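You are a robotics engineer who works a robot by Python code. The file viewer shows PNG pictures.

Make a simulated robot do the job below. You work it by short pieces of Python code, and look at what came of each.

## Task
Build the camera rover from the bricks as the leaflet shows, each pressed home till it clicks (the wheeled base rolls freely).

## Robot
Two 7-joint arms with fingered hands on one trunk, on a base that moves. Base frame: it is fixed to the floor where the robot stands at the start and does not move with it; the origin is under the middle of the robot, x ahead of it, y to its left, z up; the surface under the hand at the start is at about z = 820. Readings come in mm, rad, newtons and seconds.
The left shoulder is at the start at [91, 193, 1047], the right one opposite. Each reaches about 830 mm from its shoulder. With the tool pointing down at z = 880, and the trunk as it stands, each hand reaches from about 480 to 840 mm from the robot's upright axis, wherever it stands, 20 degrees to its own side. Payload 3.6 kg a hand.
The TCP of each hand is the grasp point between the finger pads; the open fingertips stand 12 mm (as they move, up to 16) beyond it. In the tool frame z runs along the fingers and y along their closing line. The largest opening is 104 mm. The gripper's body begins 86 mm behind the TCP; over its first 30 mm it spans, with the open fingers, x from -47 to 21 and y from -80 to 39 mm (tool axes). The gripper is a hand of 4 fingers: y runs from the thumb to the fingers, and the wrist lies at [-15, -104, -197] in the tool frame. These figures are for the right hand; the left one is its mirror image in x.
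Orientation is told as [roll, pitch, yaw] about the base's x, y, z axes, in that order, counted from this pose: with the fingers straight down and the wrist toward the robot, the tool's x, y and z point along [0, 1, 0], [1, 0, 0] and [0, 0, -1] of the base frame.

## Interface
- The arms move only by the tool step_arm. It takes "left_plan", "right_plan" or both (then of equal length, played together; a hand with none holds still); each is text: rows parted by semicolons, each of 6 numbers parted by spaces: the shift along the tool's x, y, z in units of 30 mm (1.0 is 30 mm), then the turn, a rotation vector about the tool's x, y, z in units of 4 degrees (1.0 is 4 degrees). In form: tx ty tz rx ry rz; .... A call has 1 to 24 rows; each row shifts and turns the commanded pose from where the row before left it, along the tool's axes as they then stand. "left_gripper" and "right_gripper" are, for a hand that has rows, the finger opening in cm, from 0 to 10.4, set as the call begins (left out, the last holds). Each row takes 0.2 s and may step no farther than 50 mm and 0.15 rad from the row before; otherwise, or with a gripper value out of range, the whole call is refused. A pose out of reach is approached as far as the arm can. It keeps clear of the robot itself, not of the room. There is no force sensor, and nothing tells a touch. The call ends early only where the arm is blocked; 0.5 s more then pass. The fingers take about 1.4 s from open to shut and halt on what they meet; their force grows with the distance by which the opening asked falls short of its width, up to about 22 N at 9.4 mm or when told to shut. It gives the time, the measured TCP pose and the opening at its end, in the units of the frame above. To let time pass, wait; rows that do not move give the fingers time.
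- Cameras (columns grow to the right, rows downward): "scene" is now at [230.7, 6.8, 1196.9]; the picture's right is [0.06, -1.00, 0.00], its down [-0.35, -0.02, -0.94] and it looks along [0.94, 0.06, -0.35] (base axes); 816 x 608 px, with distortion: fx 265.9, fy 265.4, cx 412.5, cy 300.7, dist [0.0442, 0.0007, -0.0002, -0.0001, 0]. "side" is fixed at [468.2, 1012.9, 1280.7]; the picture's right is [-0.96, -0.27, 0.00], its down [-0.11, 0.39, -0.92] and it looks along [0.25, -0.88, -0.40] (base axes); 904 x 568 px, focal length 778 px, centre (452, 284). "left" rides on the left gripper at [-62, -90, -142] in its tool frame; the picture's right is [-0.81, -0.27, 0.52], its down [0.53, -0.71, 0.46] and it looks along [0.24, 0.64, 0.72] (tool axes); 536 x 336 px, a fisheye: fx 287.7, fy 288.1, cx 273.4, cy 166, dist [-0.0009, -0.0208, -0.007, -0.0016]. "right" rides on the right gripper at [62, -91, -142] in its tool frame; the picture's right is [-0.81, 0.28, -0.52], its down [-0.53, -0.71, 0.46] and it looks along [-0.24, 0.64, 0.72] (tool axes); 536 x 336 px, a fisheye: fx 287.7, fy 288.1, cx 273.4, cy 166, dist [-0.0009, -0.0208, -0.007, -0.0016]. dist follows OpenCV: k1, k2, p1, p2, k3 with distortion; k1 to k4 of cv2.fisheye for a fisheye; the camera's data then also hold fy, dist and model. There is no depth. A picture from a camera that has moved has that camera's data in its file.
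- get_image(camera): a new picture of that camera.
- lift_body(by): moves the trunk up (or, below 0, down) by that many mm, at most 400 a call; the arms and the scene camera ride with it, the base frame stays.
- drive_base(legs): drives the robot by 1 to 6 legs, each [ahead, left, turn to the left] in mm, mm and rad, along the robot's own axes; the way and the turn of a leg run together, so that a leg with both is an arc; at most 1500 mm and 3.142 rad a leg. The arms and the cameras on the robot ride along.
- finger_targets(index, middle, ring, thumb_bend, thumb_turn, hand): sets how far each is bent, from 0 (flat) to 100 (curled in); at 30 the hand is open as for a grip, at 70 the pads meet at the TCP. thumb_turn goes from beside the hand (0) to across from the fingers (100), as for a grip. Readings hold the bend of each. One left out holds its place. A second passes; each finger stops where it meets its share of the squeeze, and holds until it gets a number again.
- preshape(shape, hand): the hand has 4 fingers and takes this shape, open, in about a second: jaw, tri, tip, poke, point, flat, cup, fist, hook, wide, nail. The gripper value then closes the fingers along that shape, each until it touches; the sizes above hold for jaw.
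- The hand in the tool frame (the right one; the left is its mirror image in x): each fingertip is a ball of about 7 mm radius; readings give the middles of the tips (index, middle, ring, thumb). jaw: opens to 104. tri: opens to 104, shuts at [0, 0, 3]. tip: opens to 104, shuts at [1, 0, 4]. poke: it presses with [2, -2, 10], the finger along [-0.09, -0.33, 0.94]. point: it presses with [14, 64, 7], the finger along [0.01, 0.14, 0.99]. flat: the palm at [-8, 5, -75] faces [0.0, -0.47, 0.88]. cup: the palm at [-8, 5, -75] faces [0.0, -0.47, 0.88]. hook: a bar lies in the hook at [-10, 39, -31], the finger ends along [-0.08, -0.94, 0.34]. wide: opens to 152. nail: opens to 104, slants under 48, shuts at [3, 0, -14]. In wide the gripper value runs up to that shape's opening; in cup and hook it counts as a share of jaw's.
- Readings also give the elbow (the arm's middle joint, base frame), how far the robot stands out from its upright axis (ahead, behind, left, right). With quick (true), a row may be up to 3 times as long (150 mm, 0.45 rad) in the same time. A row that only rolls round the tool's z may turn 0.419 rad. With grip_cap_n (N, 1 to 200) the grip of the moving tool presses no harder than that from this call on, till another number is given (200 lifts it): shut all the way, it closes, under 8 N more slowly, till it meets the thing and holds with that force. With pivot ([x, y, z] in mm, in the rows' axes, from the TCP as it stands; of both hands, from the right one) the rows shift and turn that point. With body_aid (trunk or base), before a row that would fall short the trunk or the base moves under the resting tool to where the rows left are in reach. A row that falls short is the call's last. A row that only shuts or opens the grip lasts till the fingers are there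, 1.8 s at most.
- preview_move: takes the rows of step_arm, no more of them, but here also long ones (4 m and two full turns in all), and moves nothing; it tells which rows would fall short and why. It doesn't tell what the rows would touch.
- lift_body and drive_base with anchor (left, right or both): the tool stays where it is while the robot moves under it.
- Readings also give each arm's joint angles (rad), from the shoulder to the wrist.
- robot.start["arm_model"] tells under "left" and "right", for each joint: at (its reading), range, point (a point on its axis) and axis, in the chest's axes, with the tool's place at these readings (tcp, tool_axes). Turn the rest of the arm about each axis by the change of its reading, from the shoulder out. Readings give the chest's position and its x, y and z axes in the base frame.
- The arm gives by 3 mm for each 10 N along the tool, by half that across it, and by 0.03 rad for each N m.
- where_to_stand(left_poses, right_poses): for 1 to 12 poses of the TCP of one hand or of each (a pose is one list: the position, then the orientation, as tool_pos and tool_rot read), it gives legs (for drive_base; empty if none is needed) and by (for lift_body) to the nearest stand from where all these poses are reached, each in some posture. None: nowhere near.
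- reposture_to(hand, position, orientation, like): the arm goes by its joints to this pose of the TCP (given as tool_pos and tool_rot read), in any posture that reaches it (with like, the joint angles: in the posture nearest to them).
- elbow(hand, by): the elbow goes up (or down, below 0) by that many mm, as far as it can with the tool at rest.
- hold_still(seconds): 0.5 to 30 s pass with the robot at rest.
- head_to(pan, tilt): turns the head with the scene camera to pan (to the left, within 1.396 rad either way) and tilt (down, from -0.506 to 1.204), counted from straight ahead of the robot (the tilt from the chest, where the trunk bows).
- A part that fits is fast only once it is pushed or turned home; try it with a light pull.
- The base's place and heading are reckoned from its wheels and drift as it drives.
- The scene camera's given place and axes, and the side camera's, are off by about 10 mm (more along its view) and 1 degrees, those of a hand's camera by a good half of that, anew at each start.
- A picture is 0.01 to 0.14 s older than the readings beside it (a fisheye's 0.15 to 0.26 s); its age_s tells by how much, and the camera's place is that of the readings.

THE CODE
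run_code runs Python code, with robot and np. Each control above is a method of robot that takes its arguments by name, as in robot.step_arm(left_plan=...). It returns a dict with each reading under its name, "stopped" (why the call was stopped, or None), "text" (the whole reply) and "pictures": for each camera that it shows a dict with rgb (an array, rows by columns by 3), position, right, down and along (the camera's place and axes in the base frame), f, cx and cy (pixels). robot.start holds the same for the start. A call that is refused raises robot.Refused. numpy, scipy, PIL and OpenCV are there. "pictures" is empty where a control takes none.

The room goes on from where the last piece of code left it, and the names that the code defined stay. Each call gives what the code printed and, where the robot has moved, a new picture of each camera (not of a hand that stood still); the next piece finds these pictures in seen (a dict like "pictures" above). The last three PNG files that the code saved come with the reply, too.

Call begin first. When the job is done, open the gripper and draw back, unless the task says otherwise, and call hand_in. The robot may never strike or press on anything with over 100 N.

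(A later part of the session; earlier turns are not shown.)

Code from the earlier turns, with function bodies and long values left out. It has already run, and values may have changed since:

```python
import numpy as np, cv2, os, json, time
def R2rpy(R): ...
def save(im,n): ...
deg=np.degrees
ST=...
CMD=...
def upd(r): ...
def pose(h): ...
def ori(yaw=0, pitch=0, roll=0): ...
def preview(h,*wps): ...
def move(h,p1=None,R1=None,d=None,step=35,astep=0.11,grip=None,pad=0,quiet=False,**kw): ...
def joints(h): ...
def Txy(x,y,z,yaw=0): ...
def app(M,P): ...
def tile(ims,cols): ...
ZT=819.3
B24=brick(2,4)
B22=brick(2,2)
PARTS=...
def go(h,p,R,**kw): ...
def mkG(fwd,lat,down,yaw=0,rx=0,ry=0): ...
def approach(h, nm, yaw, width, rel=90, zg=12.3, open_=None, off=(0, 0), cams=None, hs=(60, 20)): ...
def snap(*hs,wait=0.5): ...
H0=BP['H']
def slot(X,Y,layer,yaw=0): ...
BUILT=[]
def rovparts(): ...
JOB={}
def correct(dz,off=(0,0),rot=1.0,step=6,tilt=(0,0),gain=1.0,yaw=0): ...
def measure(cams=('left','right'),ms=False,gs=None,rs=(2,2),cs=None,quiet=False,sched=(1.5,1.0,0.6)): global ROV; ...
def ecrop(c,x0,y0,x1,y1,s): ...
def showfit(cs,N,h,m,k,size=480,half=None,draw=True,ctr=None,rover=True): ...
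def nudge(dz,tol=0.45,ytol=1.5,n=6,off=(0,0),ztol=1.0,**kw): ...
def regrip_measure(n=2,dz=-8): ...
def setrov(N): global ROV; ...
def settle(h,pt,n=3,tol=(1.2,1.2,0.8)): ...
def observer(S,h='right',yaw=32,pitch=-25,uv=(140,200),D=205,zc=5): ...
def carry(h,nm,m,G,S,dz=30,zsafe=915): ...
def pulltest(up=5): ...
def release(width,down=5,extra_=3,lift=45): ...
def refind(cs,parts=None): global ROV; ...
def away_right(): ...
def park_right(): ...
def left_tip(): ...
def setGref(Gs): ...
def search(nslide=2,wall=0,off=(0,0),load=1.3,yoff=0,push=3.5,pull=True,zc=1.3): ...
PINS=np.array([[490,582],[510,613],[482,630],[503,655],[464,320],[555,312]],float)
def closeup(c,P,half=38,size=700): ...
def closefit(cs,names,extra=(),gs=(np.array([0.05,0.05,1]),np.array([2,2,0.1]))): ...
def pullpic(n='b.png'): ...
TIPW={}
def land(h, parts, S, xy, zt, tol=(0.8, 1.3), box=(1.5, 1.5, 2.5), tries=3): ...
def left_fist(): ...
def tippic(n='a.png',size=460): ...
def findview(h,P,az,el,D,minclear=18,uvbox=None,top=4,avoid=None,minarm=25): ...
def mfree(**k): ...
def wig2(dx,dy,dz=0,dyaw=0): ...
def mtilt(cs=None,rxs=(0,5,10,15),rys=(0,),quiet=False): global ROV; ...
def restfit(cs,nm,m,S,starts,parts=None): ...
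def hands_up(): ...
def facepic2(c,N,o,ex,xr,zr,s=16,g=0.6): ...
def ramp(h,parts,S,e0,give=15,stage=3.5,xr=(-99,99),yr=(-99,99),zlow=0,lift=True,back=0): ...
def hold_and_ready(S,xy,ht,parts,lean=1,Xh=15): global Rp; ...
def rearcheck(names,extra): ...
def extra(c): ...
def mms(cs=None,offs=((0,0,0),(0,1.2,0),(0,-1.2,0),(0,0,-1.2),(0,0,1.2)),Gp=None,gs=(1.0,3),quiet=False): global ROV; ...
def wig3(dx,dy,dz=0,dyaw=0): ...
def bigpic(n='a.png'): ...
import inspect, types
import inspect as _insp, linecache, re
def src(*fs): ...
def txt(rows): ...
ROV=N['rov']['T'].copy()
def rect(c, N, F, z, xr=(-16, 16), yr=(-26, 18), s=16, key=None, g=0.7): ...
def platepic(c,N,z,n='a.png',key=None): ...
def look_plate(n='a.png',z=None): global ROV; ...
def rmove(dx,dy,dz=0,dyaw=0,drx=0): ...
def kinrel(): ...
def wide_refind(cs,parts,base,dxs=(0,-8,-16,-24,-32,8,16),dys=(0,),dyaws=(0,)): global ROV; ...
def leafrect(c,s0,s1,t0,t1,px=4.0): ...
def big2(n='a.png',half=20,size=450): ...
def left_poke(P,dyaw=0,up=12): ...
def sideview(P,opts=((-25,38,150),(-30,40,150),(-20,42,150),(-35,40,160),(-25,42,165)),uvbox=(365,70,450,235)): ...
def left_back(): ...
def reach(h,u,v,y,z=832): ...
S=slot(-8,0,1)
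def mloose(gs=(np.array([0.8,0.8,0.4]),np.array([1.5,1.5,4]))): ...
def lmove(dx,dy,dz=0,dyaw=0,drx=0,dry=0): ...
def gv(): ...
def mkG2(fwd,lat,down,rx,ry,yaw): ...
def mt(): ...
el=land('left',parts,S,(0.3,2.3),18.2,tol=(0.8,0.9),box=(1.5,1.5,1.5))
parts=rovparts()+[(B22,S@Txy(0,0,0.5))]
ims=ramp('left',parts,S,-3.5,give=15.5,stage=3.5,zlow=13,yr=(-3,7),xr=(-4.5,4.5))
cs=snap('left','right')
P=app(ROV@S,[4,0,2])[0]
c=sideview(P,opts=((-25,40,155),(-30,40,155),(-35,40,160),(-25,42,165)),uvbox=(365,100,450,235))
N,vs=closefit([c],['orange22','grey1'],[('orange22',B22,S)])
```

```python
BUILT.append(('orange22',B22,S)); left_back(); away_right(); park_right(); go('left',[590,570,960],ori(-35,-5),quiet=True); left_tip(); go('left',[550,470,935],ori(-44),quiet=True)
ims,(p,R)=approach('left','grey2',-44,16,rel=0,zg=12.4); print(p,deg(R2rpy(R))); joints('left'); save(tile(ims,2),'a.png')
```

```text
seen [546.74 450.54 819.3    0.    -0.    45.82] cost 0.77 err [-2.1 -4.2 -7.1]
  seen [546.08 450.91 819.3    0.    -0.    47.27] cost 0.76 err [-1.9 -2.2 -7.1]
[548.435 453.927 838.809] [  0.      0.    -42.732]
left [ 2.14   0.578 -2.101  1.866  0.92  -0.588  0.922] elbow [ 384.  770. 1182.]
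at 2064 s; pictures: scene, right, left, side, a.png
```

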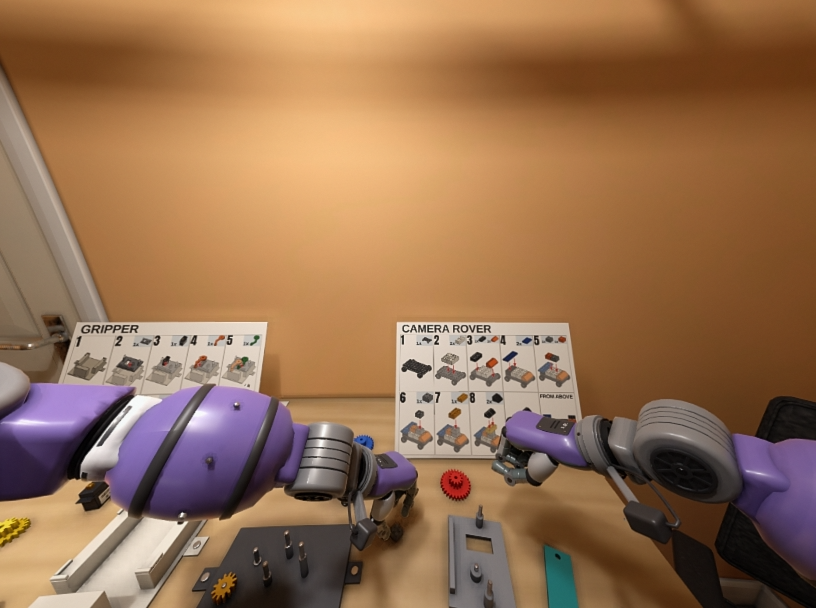

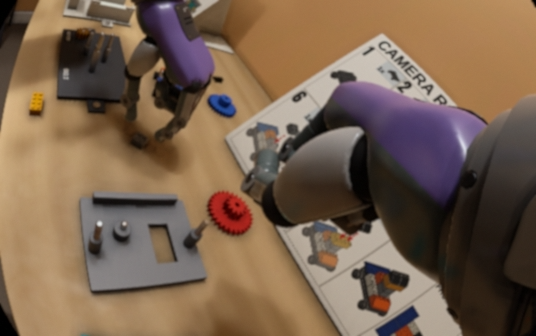

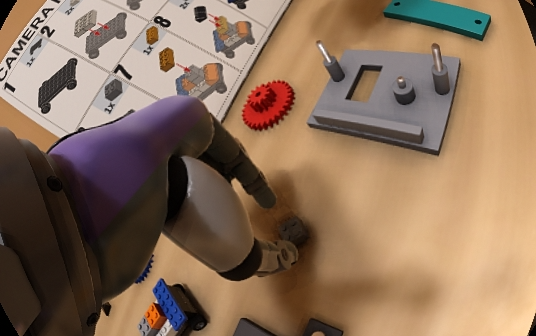

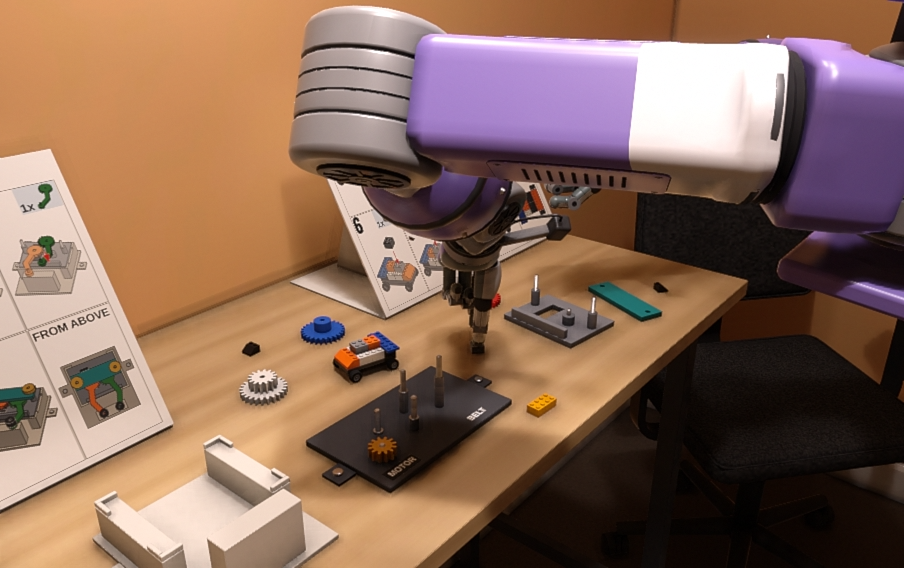

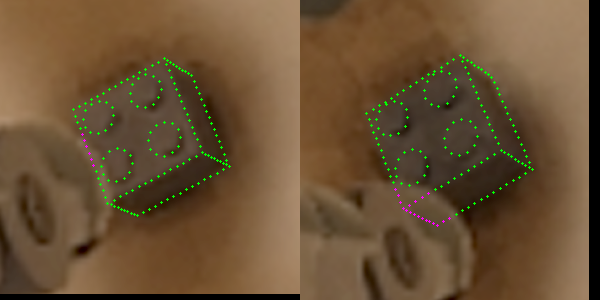

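```python
def grab(h,nm,R,zg=12.2,cap=12,lift=30,to=0,off=(0,0)):
    m,Tp=PARTS[nm]; pt=Tp[:3,3]*[1,1,0]+[0,0,ZT+zg]+R@[off[1],off[0],0]
    e=pose(h)[0]-CMD[h][0]; e[2]=min(e[2],0)
    move(h,np.r_[(pt-e)[:2],CMD[h][0][2]],R,quiet=True); move(h,pt-e+[0,0,4],R,step=6,pad=1,quiet=True)
    upd(robot.hold_still(seconds=0.5)); e=pose(h)[0]-CMD[h][0]; move(h,pt-e,R,step=2,quiet=True); settle(h,pt); print('at',(pose(h)[0]-pt).round(1)); c0=snap(h,wait=0)
    r=move(h,grip=to,pad=4,grip_cap_n=cap,quiet=True); c1=snap(h)
    r=move(h,d=[0,0,lift],step=6,pad=1); print(r[h+'_fingertips'][0],r[h+'_fingertips'][3]); c2=snap(h)
    x0=225 if h=='left' else 215
    return [ecrop(c[0],x0,175,x0+100,275,3) for c in(c0,c1,c2)]
def gapc(h): f=np.array(ST[h+'_fingertips']); return f[0][1]-f[3][1],(f[0][1]+f[3][1])/2
ims=grab('left','grey2',R,zg=12.1,cap=12); save(tile(ims,3),'b.png'); g_,c_=gapc('left'); print(g_,c_); assert 22<g_<29
S=slot(8,0,2); carry('left','grey2',B22,mkG(c_+0.5,-0.5,12.8,90),S,dz=30,zsafe=925)
observer(S,yaw=38); regrip_measure(3,-6); big2(); print(ST['left_fingertips'])
```

```text
at [ 0.5 -0.9  0.7]
left [546.3 450.3 860.5] [  0.3  -0.1 -42.9] err [-3.  -5.3 -6.2] [ 0.21 -0.28 -0.18] open 11.2 stop None t 2072.6
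[-1.5, 12.5, 3.9] [-0.5, -13.2, 3.1]
25.7 -0.34999999999999964
left [ 2.234  0.74  -2.11   1.78   0.977 -0.735  1.122] elbow [ 352.  813. 1210.]
observer [665. 507. 910.] leaf clear 28 zmin 899
rel [-9.53  1.99 25.93  3.31  4.56 -1.26] G [ -0.36  -2.72 -12.74   3.55   4.85  89.26] rov [619.66 566.07  75.11] e [-2.8 -6.7 -4.1] cost [1.28, 0.88]
rel [-8.97  2.31 19.89  2.21  3.88 -2.24] G [ -0.26  -2.52 -12.97   2.45   4.19  88.26] rov [619.97 566.18  75.1 ] e [-2.8 -6.1 -3.9] cost [1.27, 0.94]
rel [-7.8   2.78 14.1   3.15  3.18 -2.14] G [ -0.67  -2.44 -12.88   3.41   3.49  88.29] rov [620.57 566.11  75.02] e [-2.  -5.1 -3.8] cost [1.33, 0.97]
Gref [ -0.43  -2.56 -12.86   3.14   4.18  88.6 ]
[[-1.5, 12.5, 3.9], [8.7, -1.1, -58.9], [24.7, -4.2, -65.7], [0.0, -14.2, 3.5]]
at 2084 s; pictures: scene, right, left, side, b.png, a.png
```

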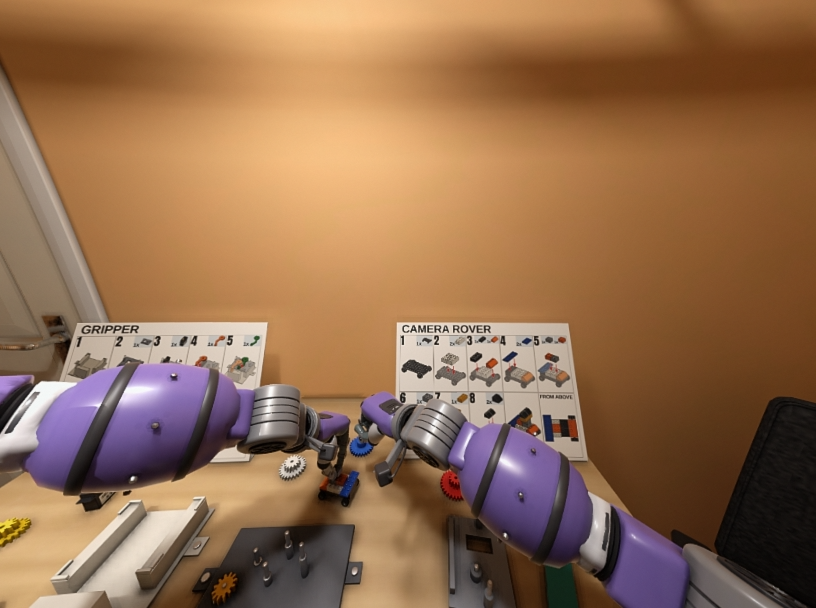

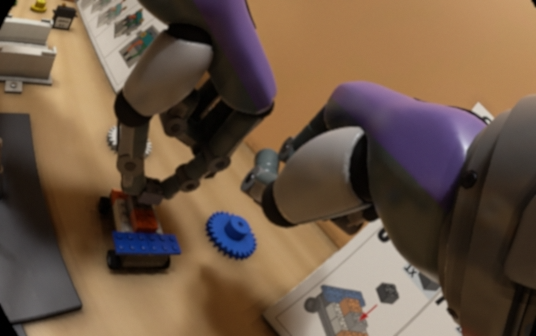

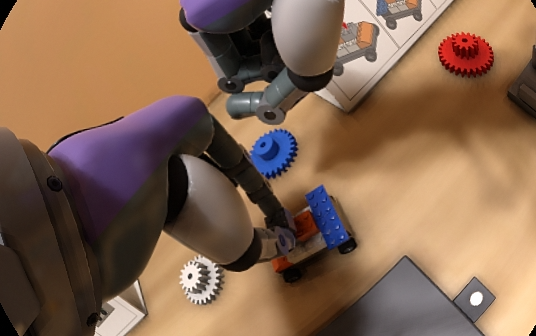

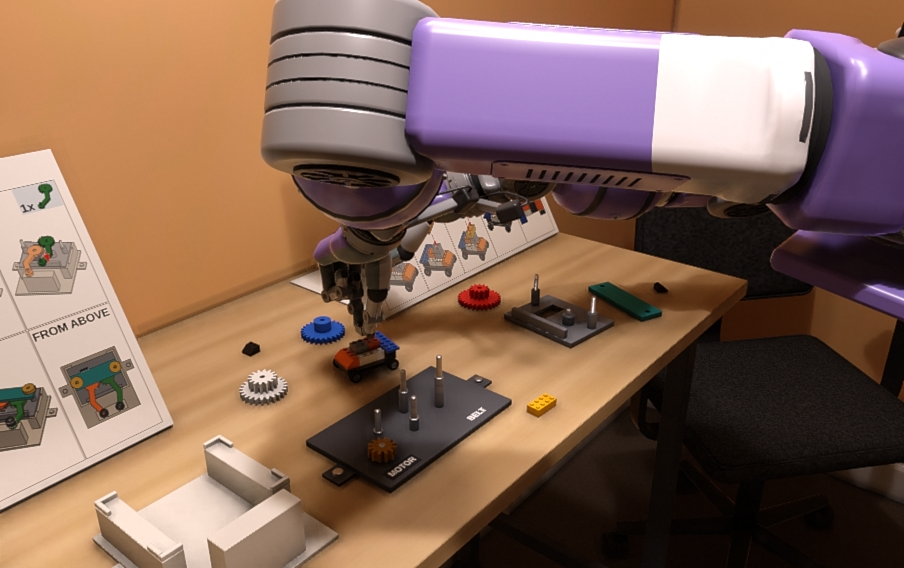

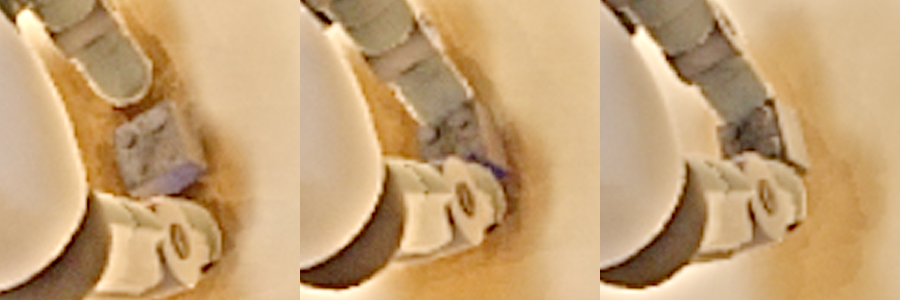

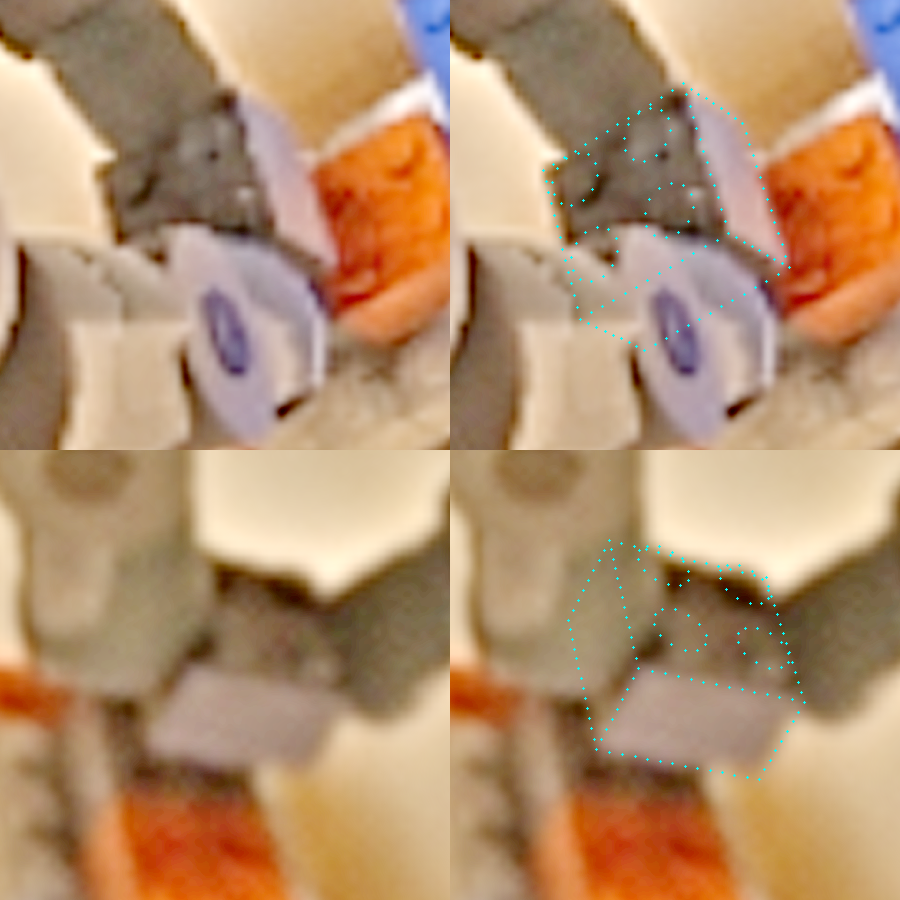

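```python
correct(10,rot=0.6); measure(gs=(1.0,2)); correct(5.5,rot=0.5); measure(gs=(1.0,2)); setGref(JOB['Gs'][-4:])
correct(3.6,rot=0.5); measure(); ok=nudge(3.3,tol=0.4,n=3); print(ok); big2('c.png')
ok=search(wall=0,push=3.5); print('caught',ok); pullpic()
cs,N=JOB['pushed']; save(tile([showfit(cs,N,'left',B22,k,420,draw=d,half=22,rover=False) for k in range(2) for d in(False,True)],4),'a.png')
```

```text
rel [-0.16 -1.    9.61  2.41  1.22 -0.1 ] G [ -0.56  -2.25 -13.14   4.6    3.03  88.87] rov [620.41 566.63  74.99] e [-1.4 -5.1 -4. ] cost [1.41, 1.03]
rel [-0.38 -0.13  5.62  1.24  0.81 -0.22] G [ -0.47  -2.24 -13.32   4.54   3.51  88.76] rov [619.97 566.68  74.87] e [-1.9 -5.5 -3.7] cost [1.39, 1.04]
Gref [ -0.49  -2.36 -13.08   3.75   3.56  88.55]
rel [ 1.41  0.63  3.7   0.02  0.65 -0.17] G [ -0.08  -2.28 -13.16   3.78   3.56  88.81] rov [619.91 566.22  74.93] e [-2.5 -4.2 -3.8] cost [1.39, 1.0]
rel [ 0.52  0.42  2.78  0.1   0.62 -0.55] G [ -0.16  -2.19 -13.27   3.82   3.56  88.45] rov [620.03 566.43  74.94] e [-2.6 -3.9 -4.7] cost [1.42, 1.01]
rel [-0.68  0.32  2.9   0.01  0.66 -0.34] G [ -0.23  -2.33 -13.16   3.75   3.59  88.68] rov [620.2  566.65  74.94] e [-2.7 -4.2 -4.6] cost [1.36, 1.01]
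rel [-1.24 -0.5   2.72  0.1   0.62 -0.86] G [ -0.65  -2.58 -13.14   3.81   3.59  88.1 ] rov [620.44 566.41  74.9 ] e [-1.8 -5.5 -4.8] cost [1.35, 1.03]
False
   hover [-1.15 -0.5   2.71  0.12  0.6  -0.91]
   wig [1.2 0.5 0.  0.5] -> xy [ 0.55 -1.19] z 2.64 yaw -0.81 rov [620.29 566.72  74.9 ] give -4.9
   wig [ 0.   0.  -2.6  0. ] -> xy [ 0.24 -0.28] z 1.6 yaw 0.02 rov [620.08 565.89  74.64] give -3.3
   wig [0.  0.9 0.  0. ] -> xy [ 0.23 -0.13] z 1.58 yaw 0.08 rov [620.1  565.74  74.71] give -3.3
   wig [0.  0.8 0.  0. ] -> xy [0.25 0.2 ] z 1.66 yaw -0.21 rov [619.35 566.26  75.11] give -3.3
   wig [0 0 0 0] -> xy [0.19 0.21] z 0.63 yaw -0.1 rov [619.61 565.51  74.74] give -1.0
pull: rel [-0.24  0.31  1.93  1.57  3.51  0.07] slot raised by 2.6 rov [620.01 568.76 821.61  -1.83  -2.74  76.66]
caught True
at 2099 s; pictures: scene, left, side, c.png, b.png, a.png
```

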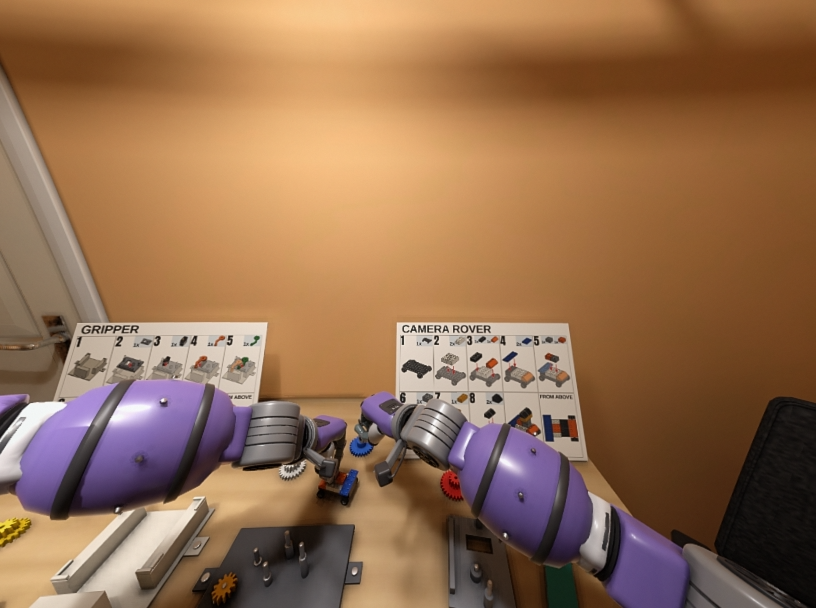

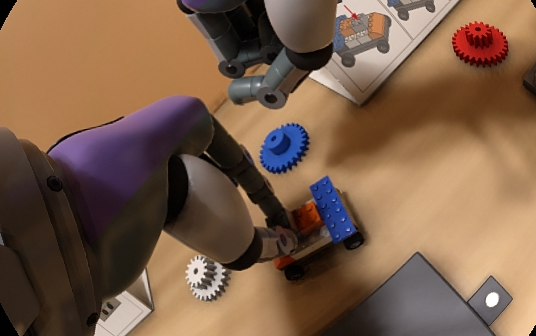

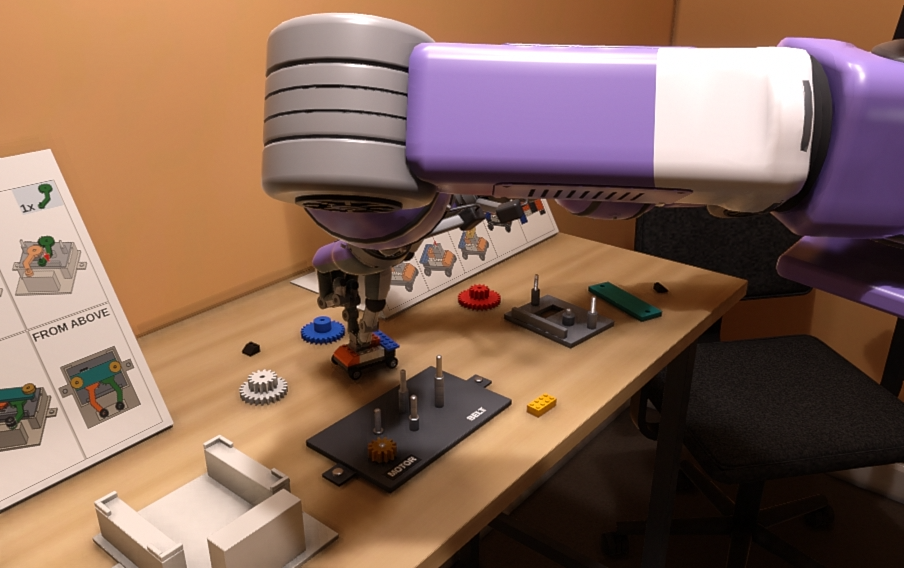

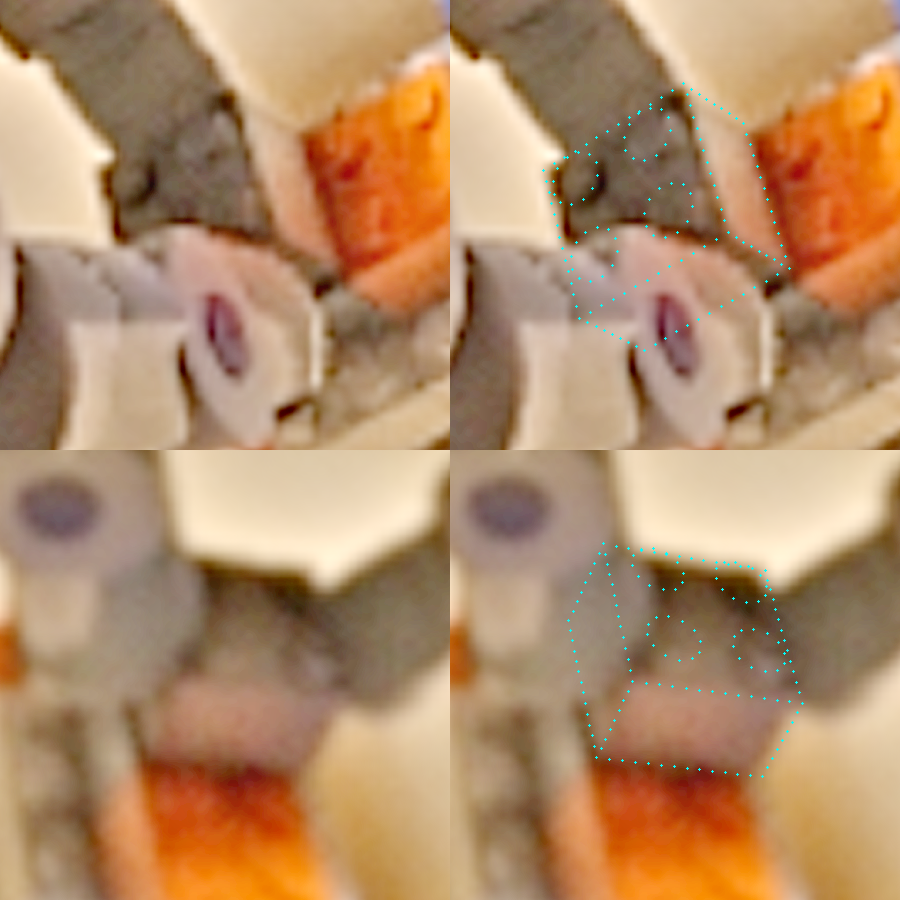

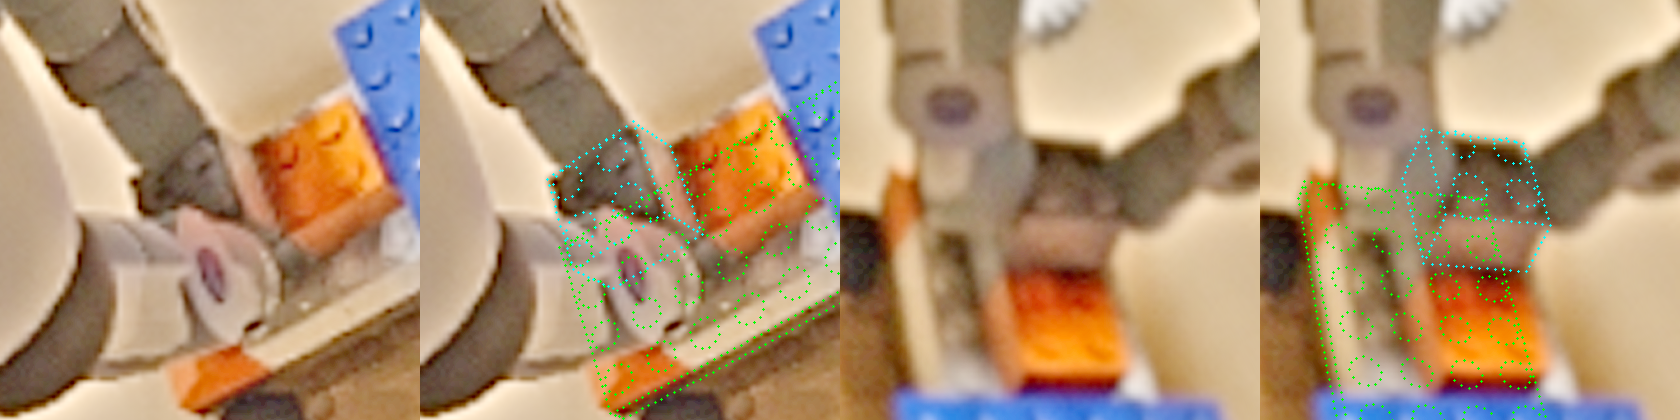

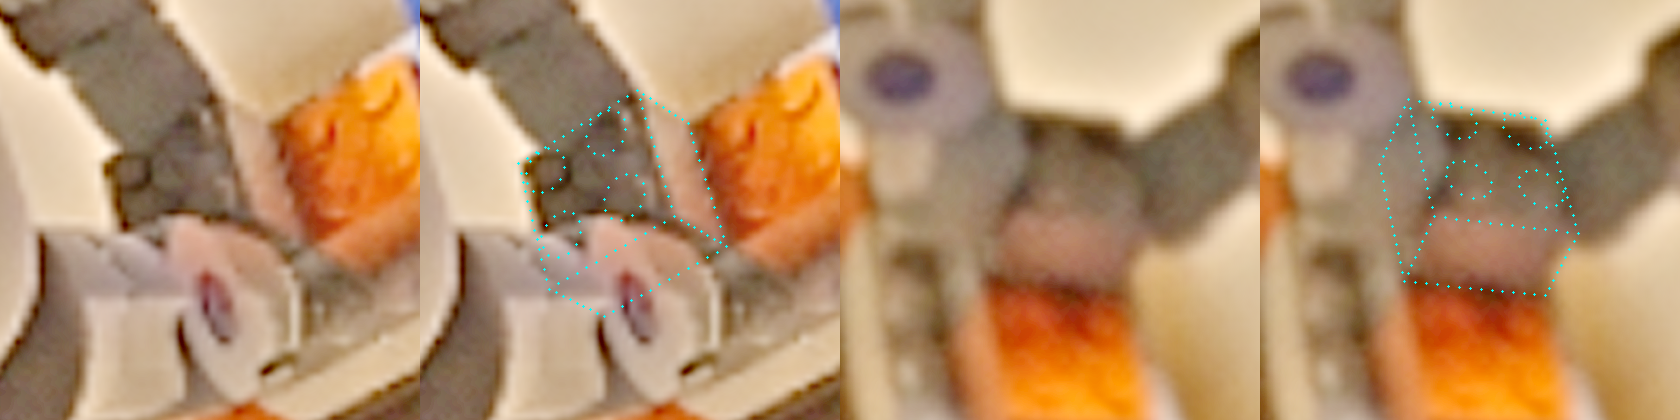

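```python
exec(_insp.getsource(land).replace("-1.5,1))","-6,1))"),globals())
release(16,down=3.8,extra_=1)
cs=snap('left','right'); parts=rovparts()+[(B22,S@Txy(0,0,1.1))]; refind(cs,parts)
left_poke(app(ROV@S,[3,1,18.7])[0]); cs=snap('left','right')
N,vs=inspect(cs,BUILT+[('grey2',B22,S@Txy(0,0,1.1))],['grey2'],ROV,gs=(np.array([1.0,1.0,0.15]),np.array([2,2,3]))); setrov(N)
el=land('left',parts,S,(0.3,2.0),18.0,tol=(0.8,0.9),box=(1.5,1.5,1.5)); tippic('b.png')
N,vs,_=TIPW['fit']; save(tile([closeup(v.c,app(ROV@S,[0,0,10])[0],22,460) for v in vs],2),'a.png'); print(el,ST['left_fingertips'][0])
```

```text
rover [618.92 565.81  77.14] [1.05, 1.05, 1.05, 1.23, 1.62]
left [-1.6  0.5  3.2] [ -9.   -3.  -37.3] [71.0, 93.0, 95.0, 100.0, 97.0]
grey2 [ 0.37 -0.16  0.01 -0.3   0.53 -0.97] sd [0.14 0.19 0.12 0.99 0.86 0.71]
  hover [ 0.4  1.9 20.1] touch [-0.4  2.1 18.3] give 0.8 [-1.7, 1.9, 2.8]
-5.195698756113302 [-1.7, 1.9, 2.8]
at 2115 s; pictures: scene, left, side, b.png, a.png
```

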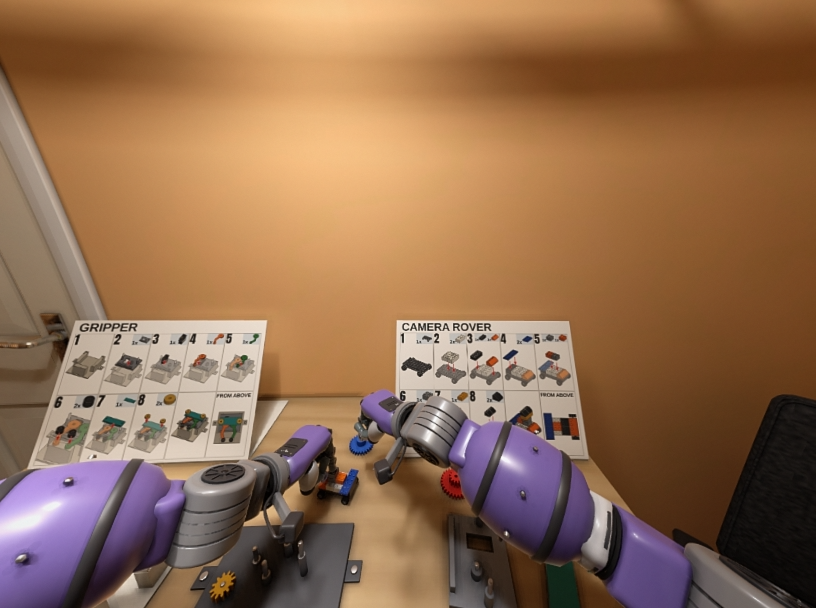

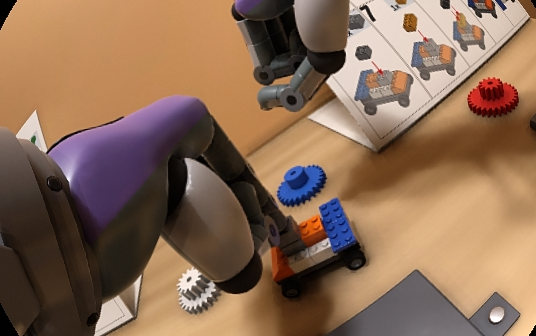

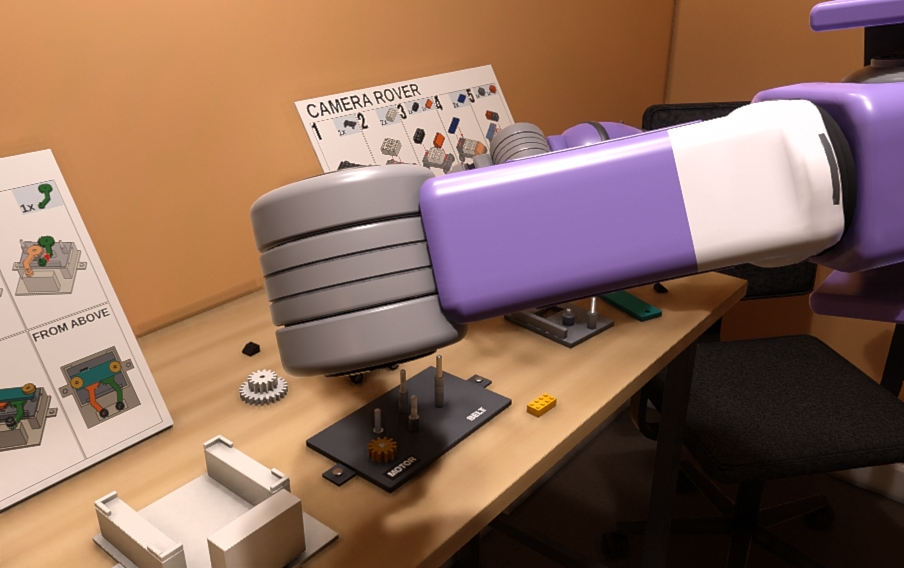

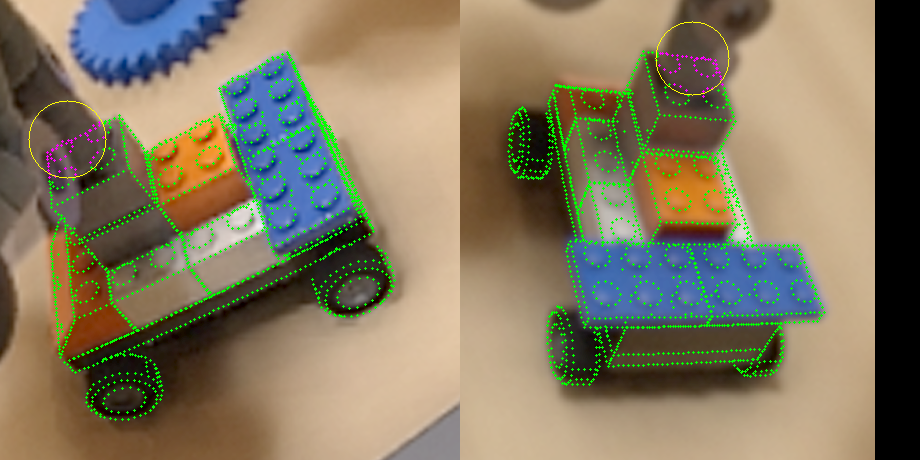

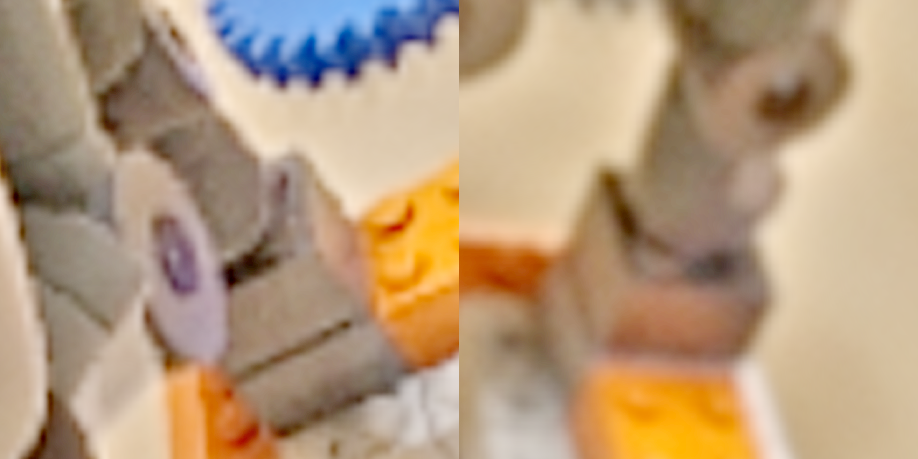

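```python
parts=rovparts()+[(B22,S@Txy(0,0,0.5))]
ims=ramp('left',parts,S,el+0.7,give=15.5,stage=3.5,zlow=13,yr=(-3,7),xr=(-4.5,4.5)); save(tile(ims,2),'b.png')
move('left',d=[0,0,25],step=10,quiet=True); cs=snap('left','right'); wide_refind(cs,rovparts()+[(B22,S)],ROV,dxs=(0,-6,6),dys=(0,-6))
BUILT.append(('grey2',B22,S)); left_fist(); P=app(ROV@S,[0,0,0])[0]
c=sideview(P,opts=((-25,36,155),(-30,36,155),(-25,40,155),(-30,40,155),(-35,40,160),(-25,42,165)),uvbox=(365,100,450,235)); N,vs=closefit([c],['grey2']); print(setrov(N))
save(tile([facepic2(c,N,[4,7.9,H0+19.2],[-1,0,0],(-24,24),(-12,14)),closeup(c,P,26,500)],2),'a.png')
```

```text
~13 N tip [-0.4  0.7 17.3] rov [618.77 567.37  77.14] cost 1.3 [-1.9, 0.7, 2.6]
   ~21 N tip [-0.3  1.1 17.2] rov [618.64 566.6   77.1 ] cost 1.32 [-2.3, 0.9, 2.5]
   ~33 N tip [-0.2  1.  17.2] rov [618.85 566.74  77.11] cost 1.29 [-2.3, 0.9, 2.5]
   ~46 N tip [-0.3  1.1 17.2] rov [619.44 565.99  77.12] cost 1.29 [-1.8, -0.2, 3.2]
   ~51 N tip [-0.3  1.3 17.2] rov [619.32 565.63  77.13] cost 1.31 [-1.5, 1.6, 3.1]
rover [617.32 566.01 818.34  -0.    -0.    76.79] [1.08, 1.08, 1.08, 1.08, 1.08, 1.08]
-25 36 155 {'clear': 22, 'hand': 41, 'ypr': (-30, -40, 10), 'uv': [430.0, 233.0], 'mg': 0.8, 'arm': 53, 'p': [684.0, 625.0, 904.0]}
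grey2 [-0.01 -0.01  0.11 -0.11  0.06  0.02] sd [0.04 0.05 0.06 0.29 0.25 0.1 ]
[618.21 565.61 819.04  -0.06   0.01  76.41]
at 2133 s; pictures: scene, left, side, b.png, a.png
```

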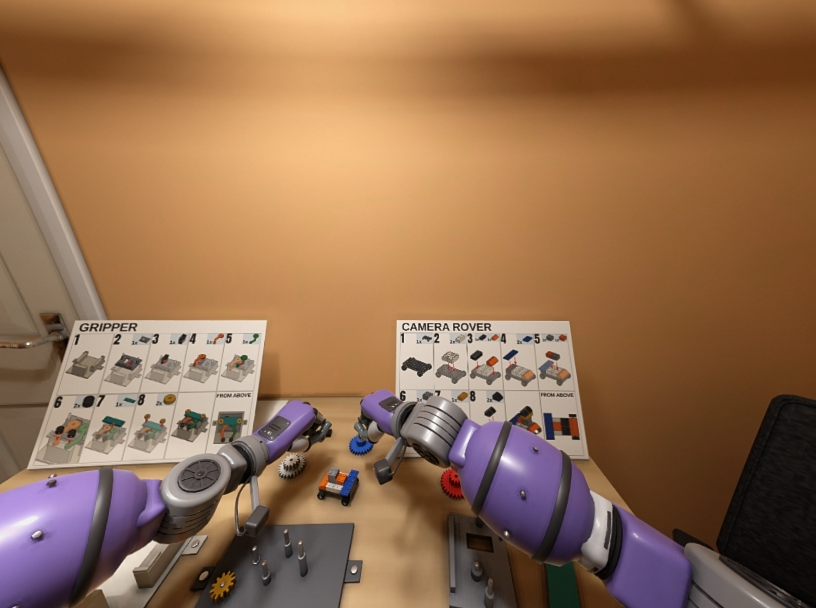

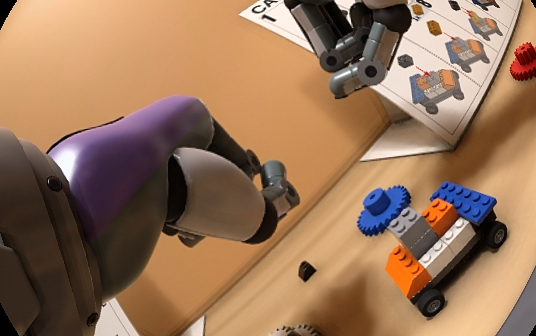

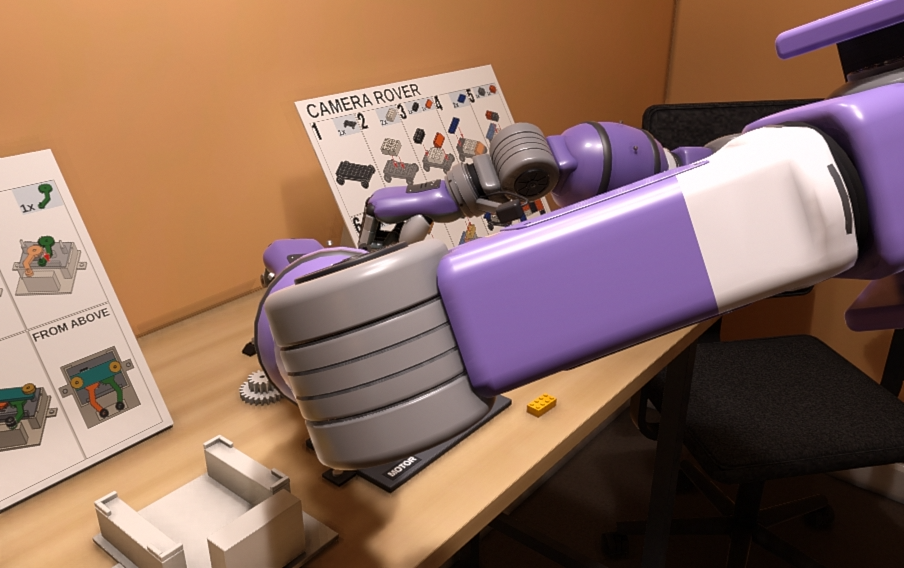

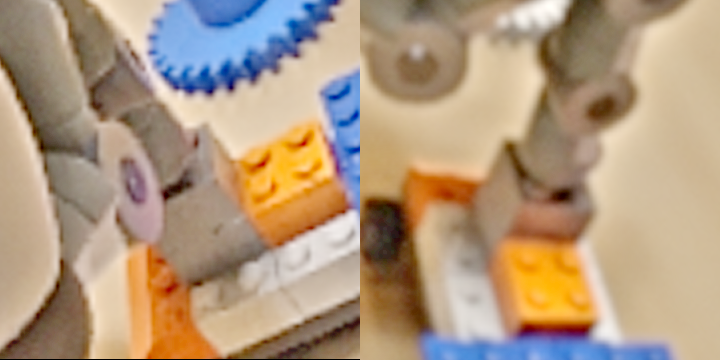

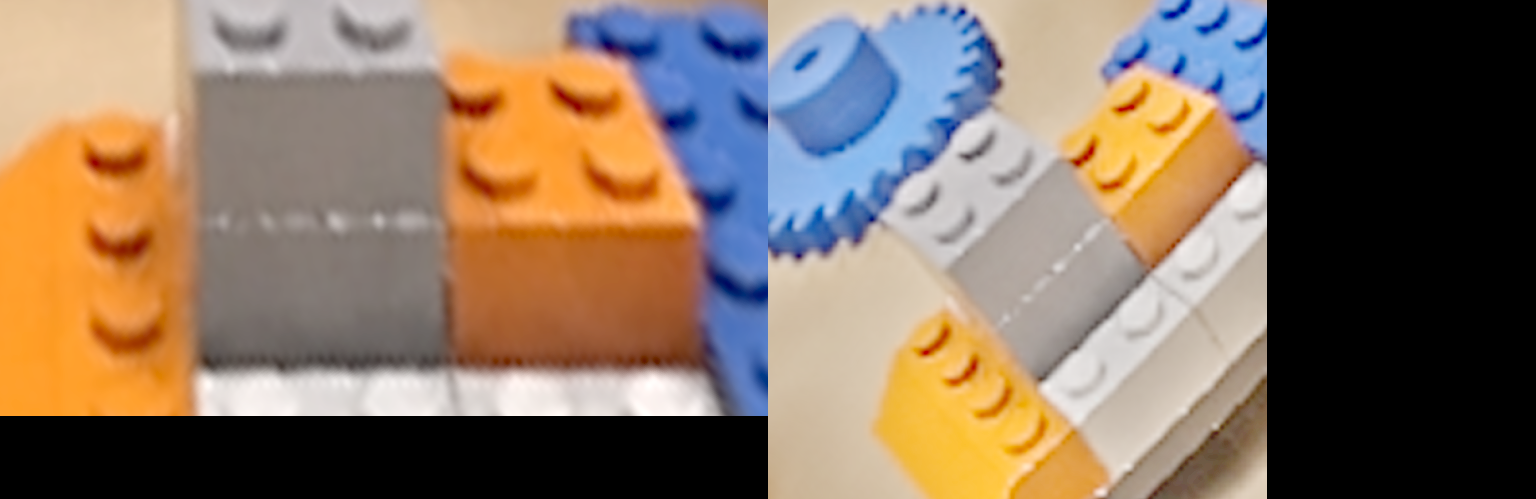

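```python
left_back(); away_right(); park_right(); print(PINS)
print(preview('left',([560,560,970],ori(-45,-5)),([440,520,950],ori(-85)),([416,509,892],ori(-93)),([416,509,832],ori(-93)))[:300])
print(preview('right',([470,420,950],ori(10)),([416,509,900],ori(-3)),([416,509,832],ori(-3)))[:300])
```

```text
[[490. 582.]
 [510. 613.]
 [482. 630.]
 [503. 655.]
 [464. 320.]
 [555. 312.]]
every row is in reach
left fingertips at the last pose, as now bent (base frame): [[575.0, 305.0, 883.0], [590.0, 299.0, 882.0], [605.0, 294.0, 888.0], [553.0, 291.0, 844.0]]
every row is in reach
right fingertips at the last pose, as now bent (base frame): [[581.0, 312.0, 888.0], [573.0, 300.0, 887.0], [564.0, 287.0, 893.0], [608.0, 315.0, 849.0]]
at 2139 s; pictures: scene, right, left, side
```

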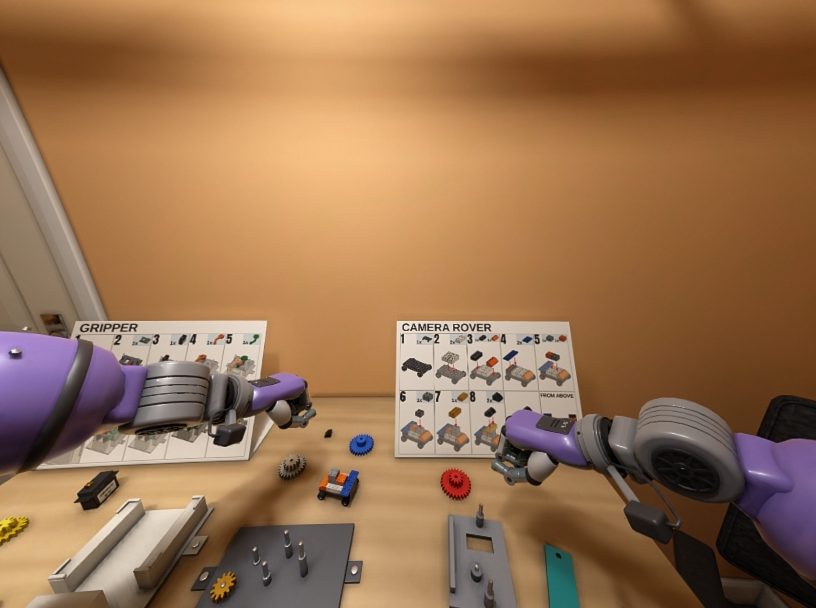

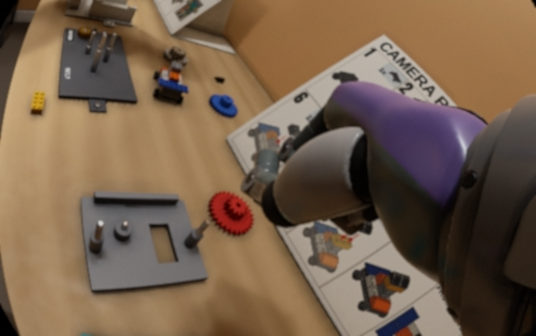

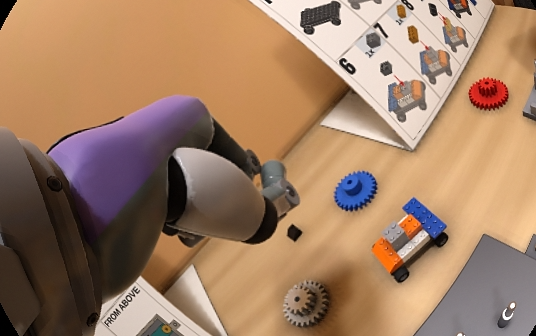

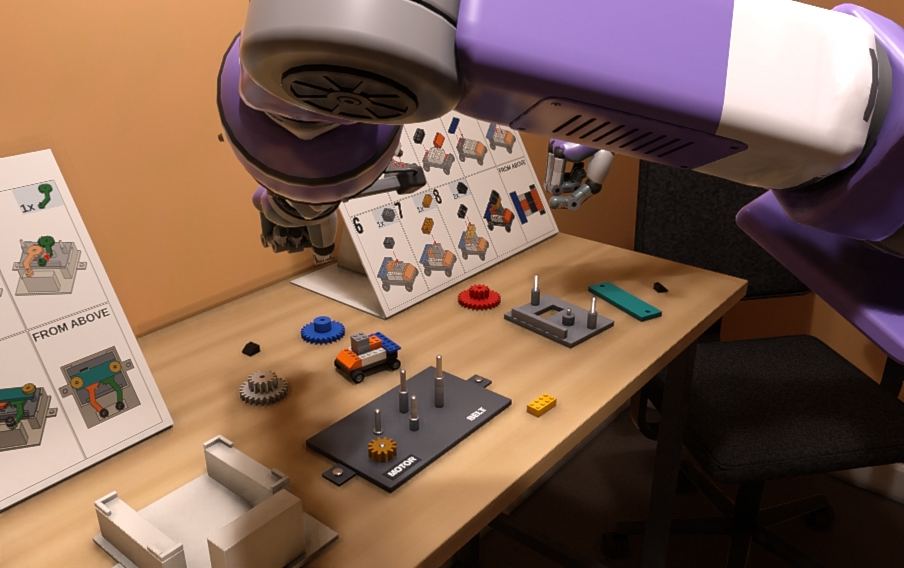

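```python
go('left',[560,560,970],ori(-45,-5),quiet=True); left_tip(); go('left',[440,520,950],ori(-85),quiet=True,astep=0.09); joints('left')
ims,(p,R)=approach('left','yellow',-93,32,rel=90,zg=12.3,hs=(62,24)); print(p,deg(R2rpy(R))); joints('left'); save(tile(ims,2),'a.png')
```

```text
left [ 2.354  0.958 -2.028  2.166  1.885 -0.702 -0.487] elbow [ 305.  862. 1215.]
  seen [414.95 505.68 819.3   -0.    -0.    -3.46] cost 0.66 err [-5.1 -6.  -5.5]
  seen [415.22 506.74 819.3    0.    -0.    -3.3 ] cost 0.59 err [-4.  -5.7 -7.4]
[419.643 512.078 838.03 ] [  0.      0.    -93.297]
left [ 2.142  0.878 -2.103  2.093  1.806 -0.578 -0.689] elbow [ 326.  845. 1176.]
at 2147 s; pictures: scene, left, side, a.png
```

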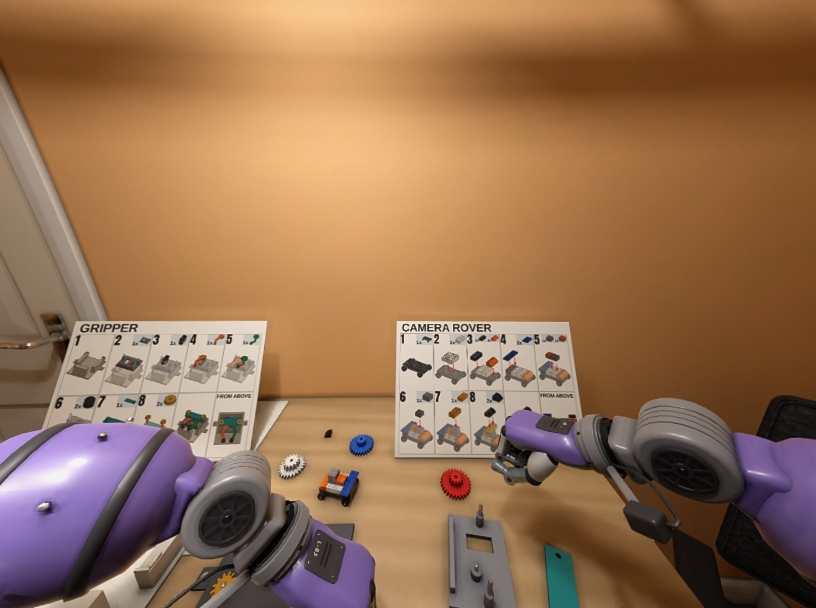

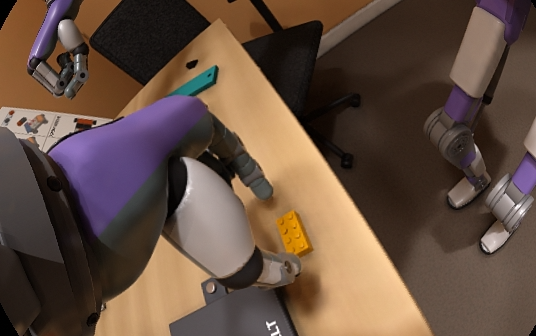

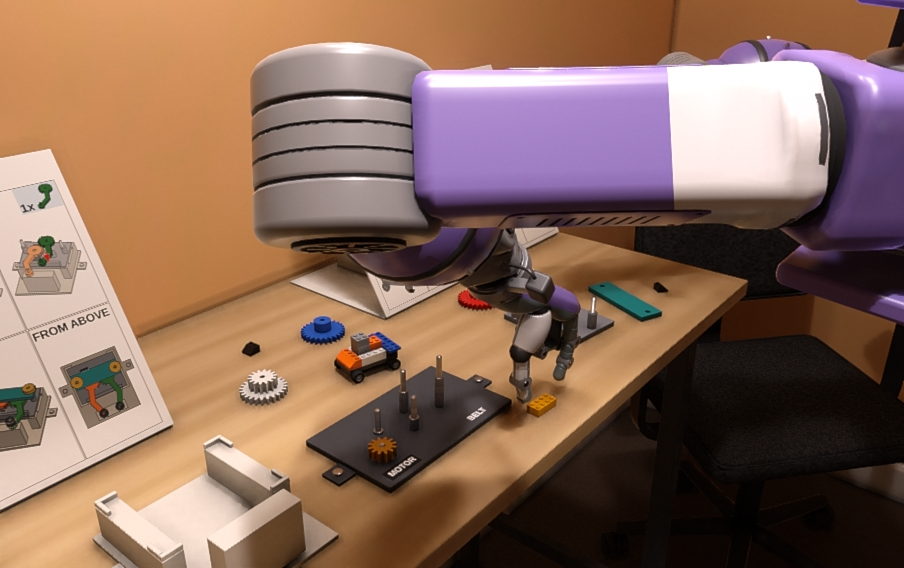

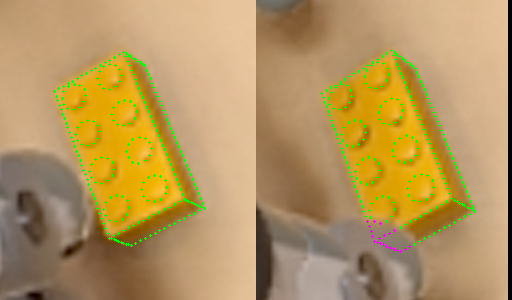

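```python
ims=grab('left','yellow',R,zg=12.1,cap=12); save(tile(ims,3),'b.png'); g_,c_=gapc('left'); print(g_,c_); assert 38<g_<45
S=slot(8,0,3); carry('left','yellow',B24,mkG(c_+0.5,-0.5,12.8,90),S,dz=32,zsafe=945)
observer(S,yaw=38); regrip_measure(3,-6); big2(half=26); print(ST['left_fingertips'])
```

```text
at [-0.7 -1.2  0.1]
left [414.1 503.9 861.2] [  0.1   0.3 -93.2] err [-4.7 -6.4 -5.5] [ 0.28 -0.13  0.08] open 26.6 stop None t 2154.5
[-0.1, 20.1, 3.8] [0.1, -20.8, 3.0]
40.900000000000006 -0.34999999999999964
left [ 2.307  0.747 -2.112  1.815  1.021 -0.777  1.141] elbow [ 351.  814. 1213.]
observer [664. 507. 919.] leaf clear 34 zmin 908
rel [-6.25 -0.56 28.1   2.02  2.5  -0.12] G [  0.66   0.31 -13.04   2.28   2.57  90.15] rov [617.9  565.94  76.7 ] e [-2.  -6.5 -3.7] cost [1.31, 0.92]
rel [-6.42  0.67 22.96  2.1   1.92 -0.35] G [  0.36   0.21 -12.63   2.41   2.01  89.98] rov [617.67 566.25  76.7 ] e [-3.2 -6.1 -3.3] cost [1.32, 0.96]
rel [-6.36  0.53 15.57  0.5   1.8  -0.49] G [  0.88   0.53 -13.41   0.83   1.91  89.79] rov [617.83 566.89  76.63] e [-3.4 -5.6 -3.9] cost [1.23, 0.93]
Gref [  0.63   0.35 -13.03   1.84   2.16  89.97]
[[-0.4, 20.3, 4.3], [9.9, -1.2, -58.4], [24.4, -5.5, -64.8], [-0.3, -19.6, 3.3]]
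at 2167 s; pictures: scene, right, left, side, b.png, a.png
```

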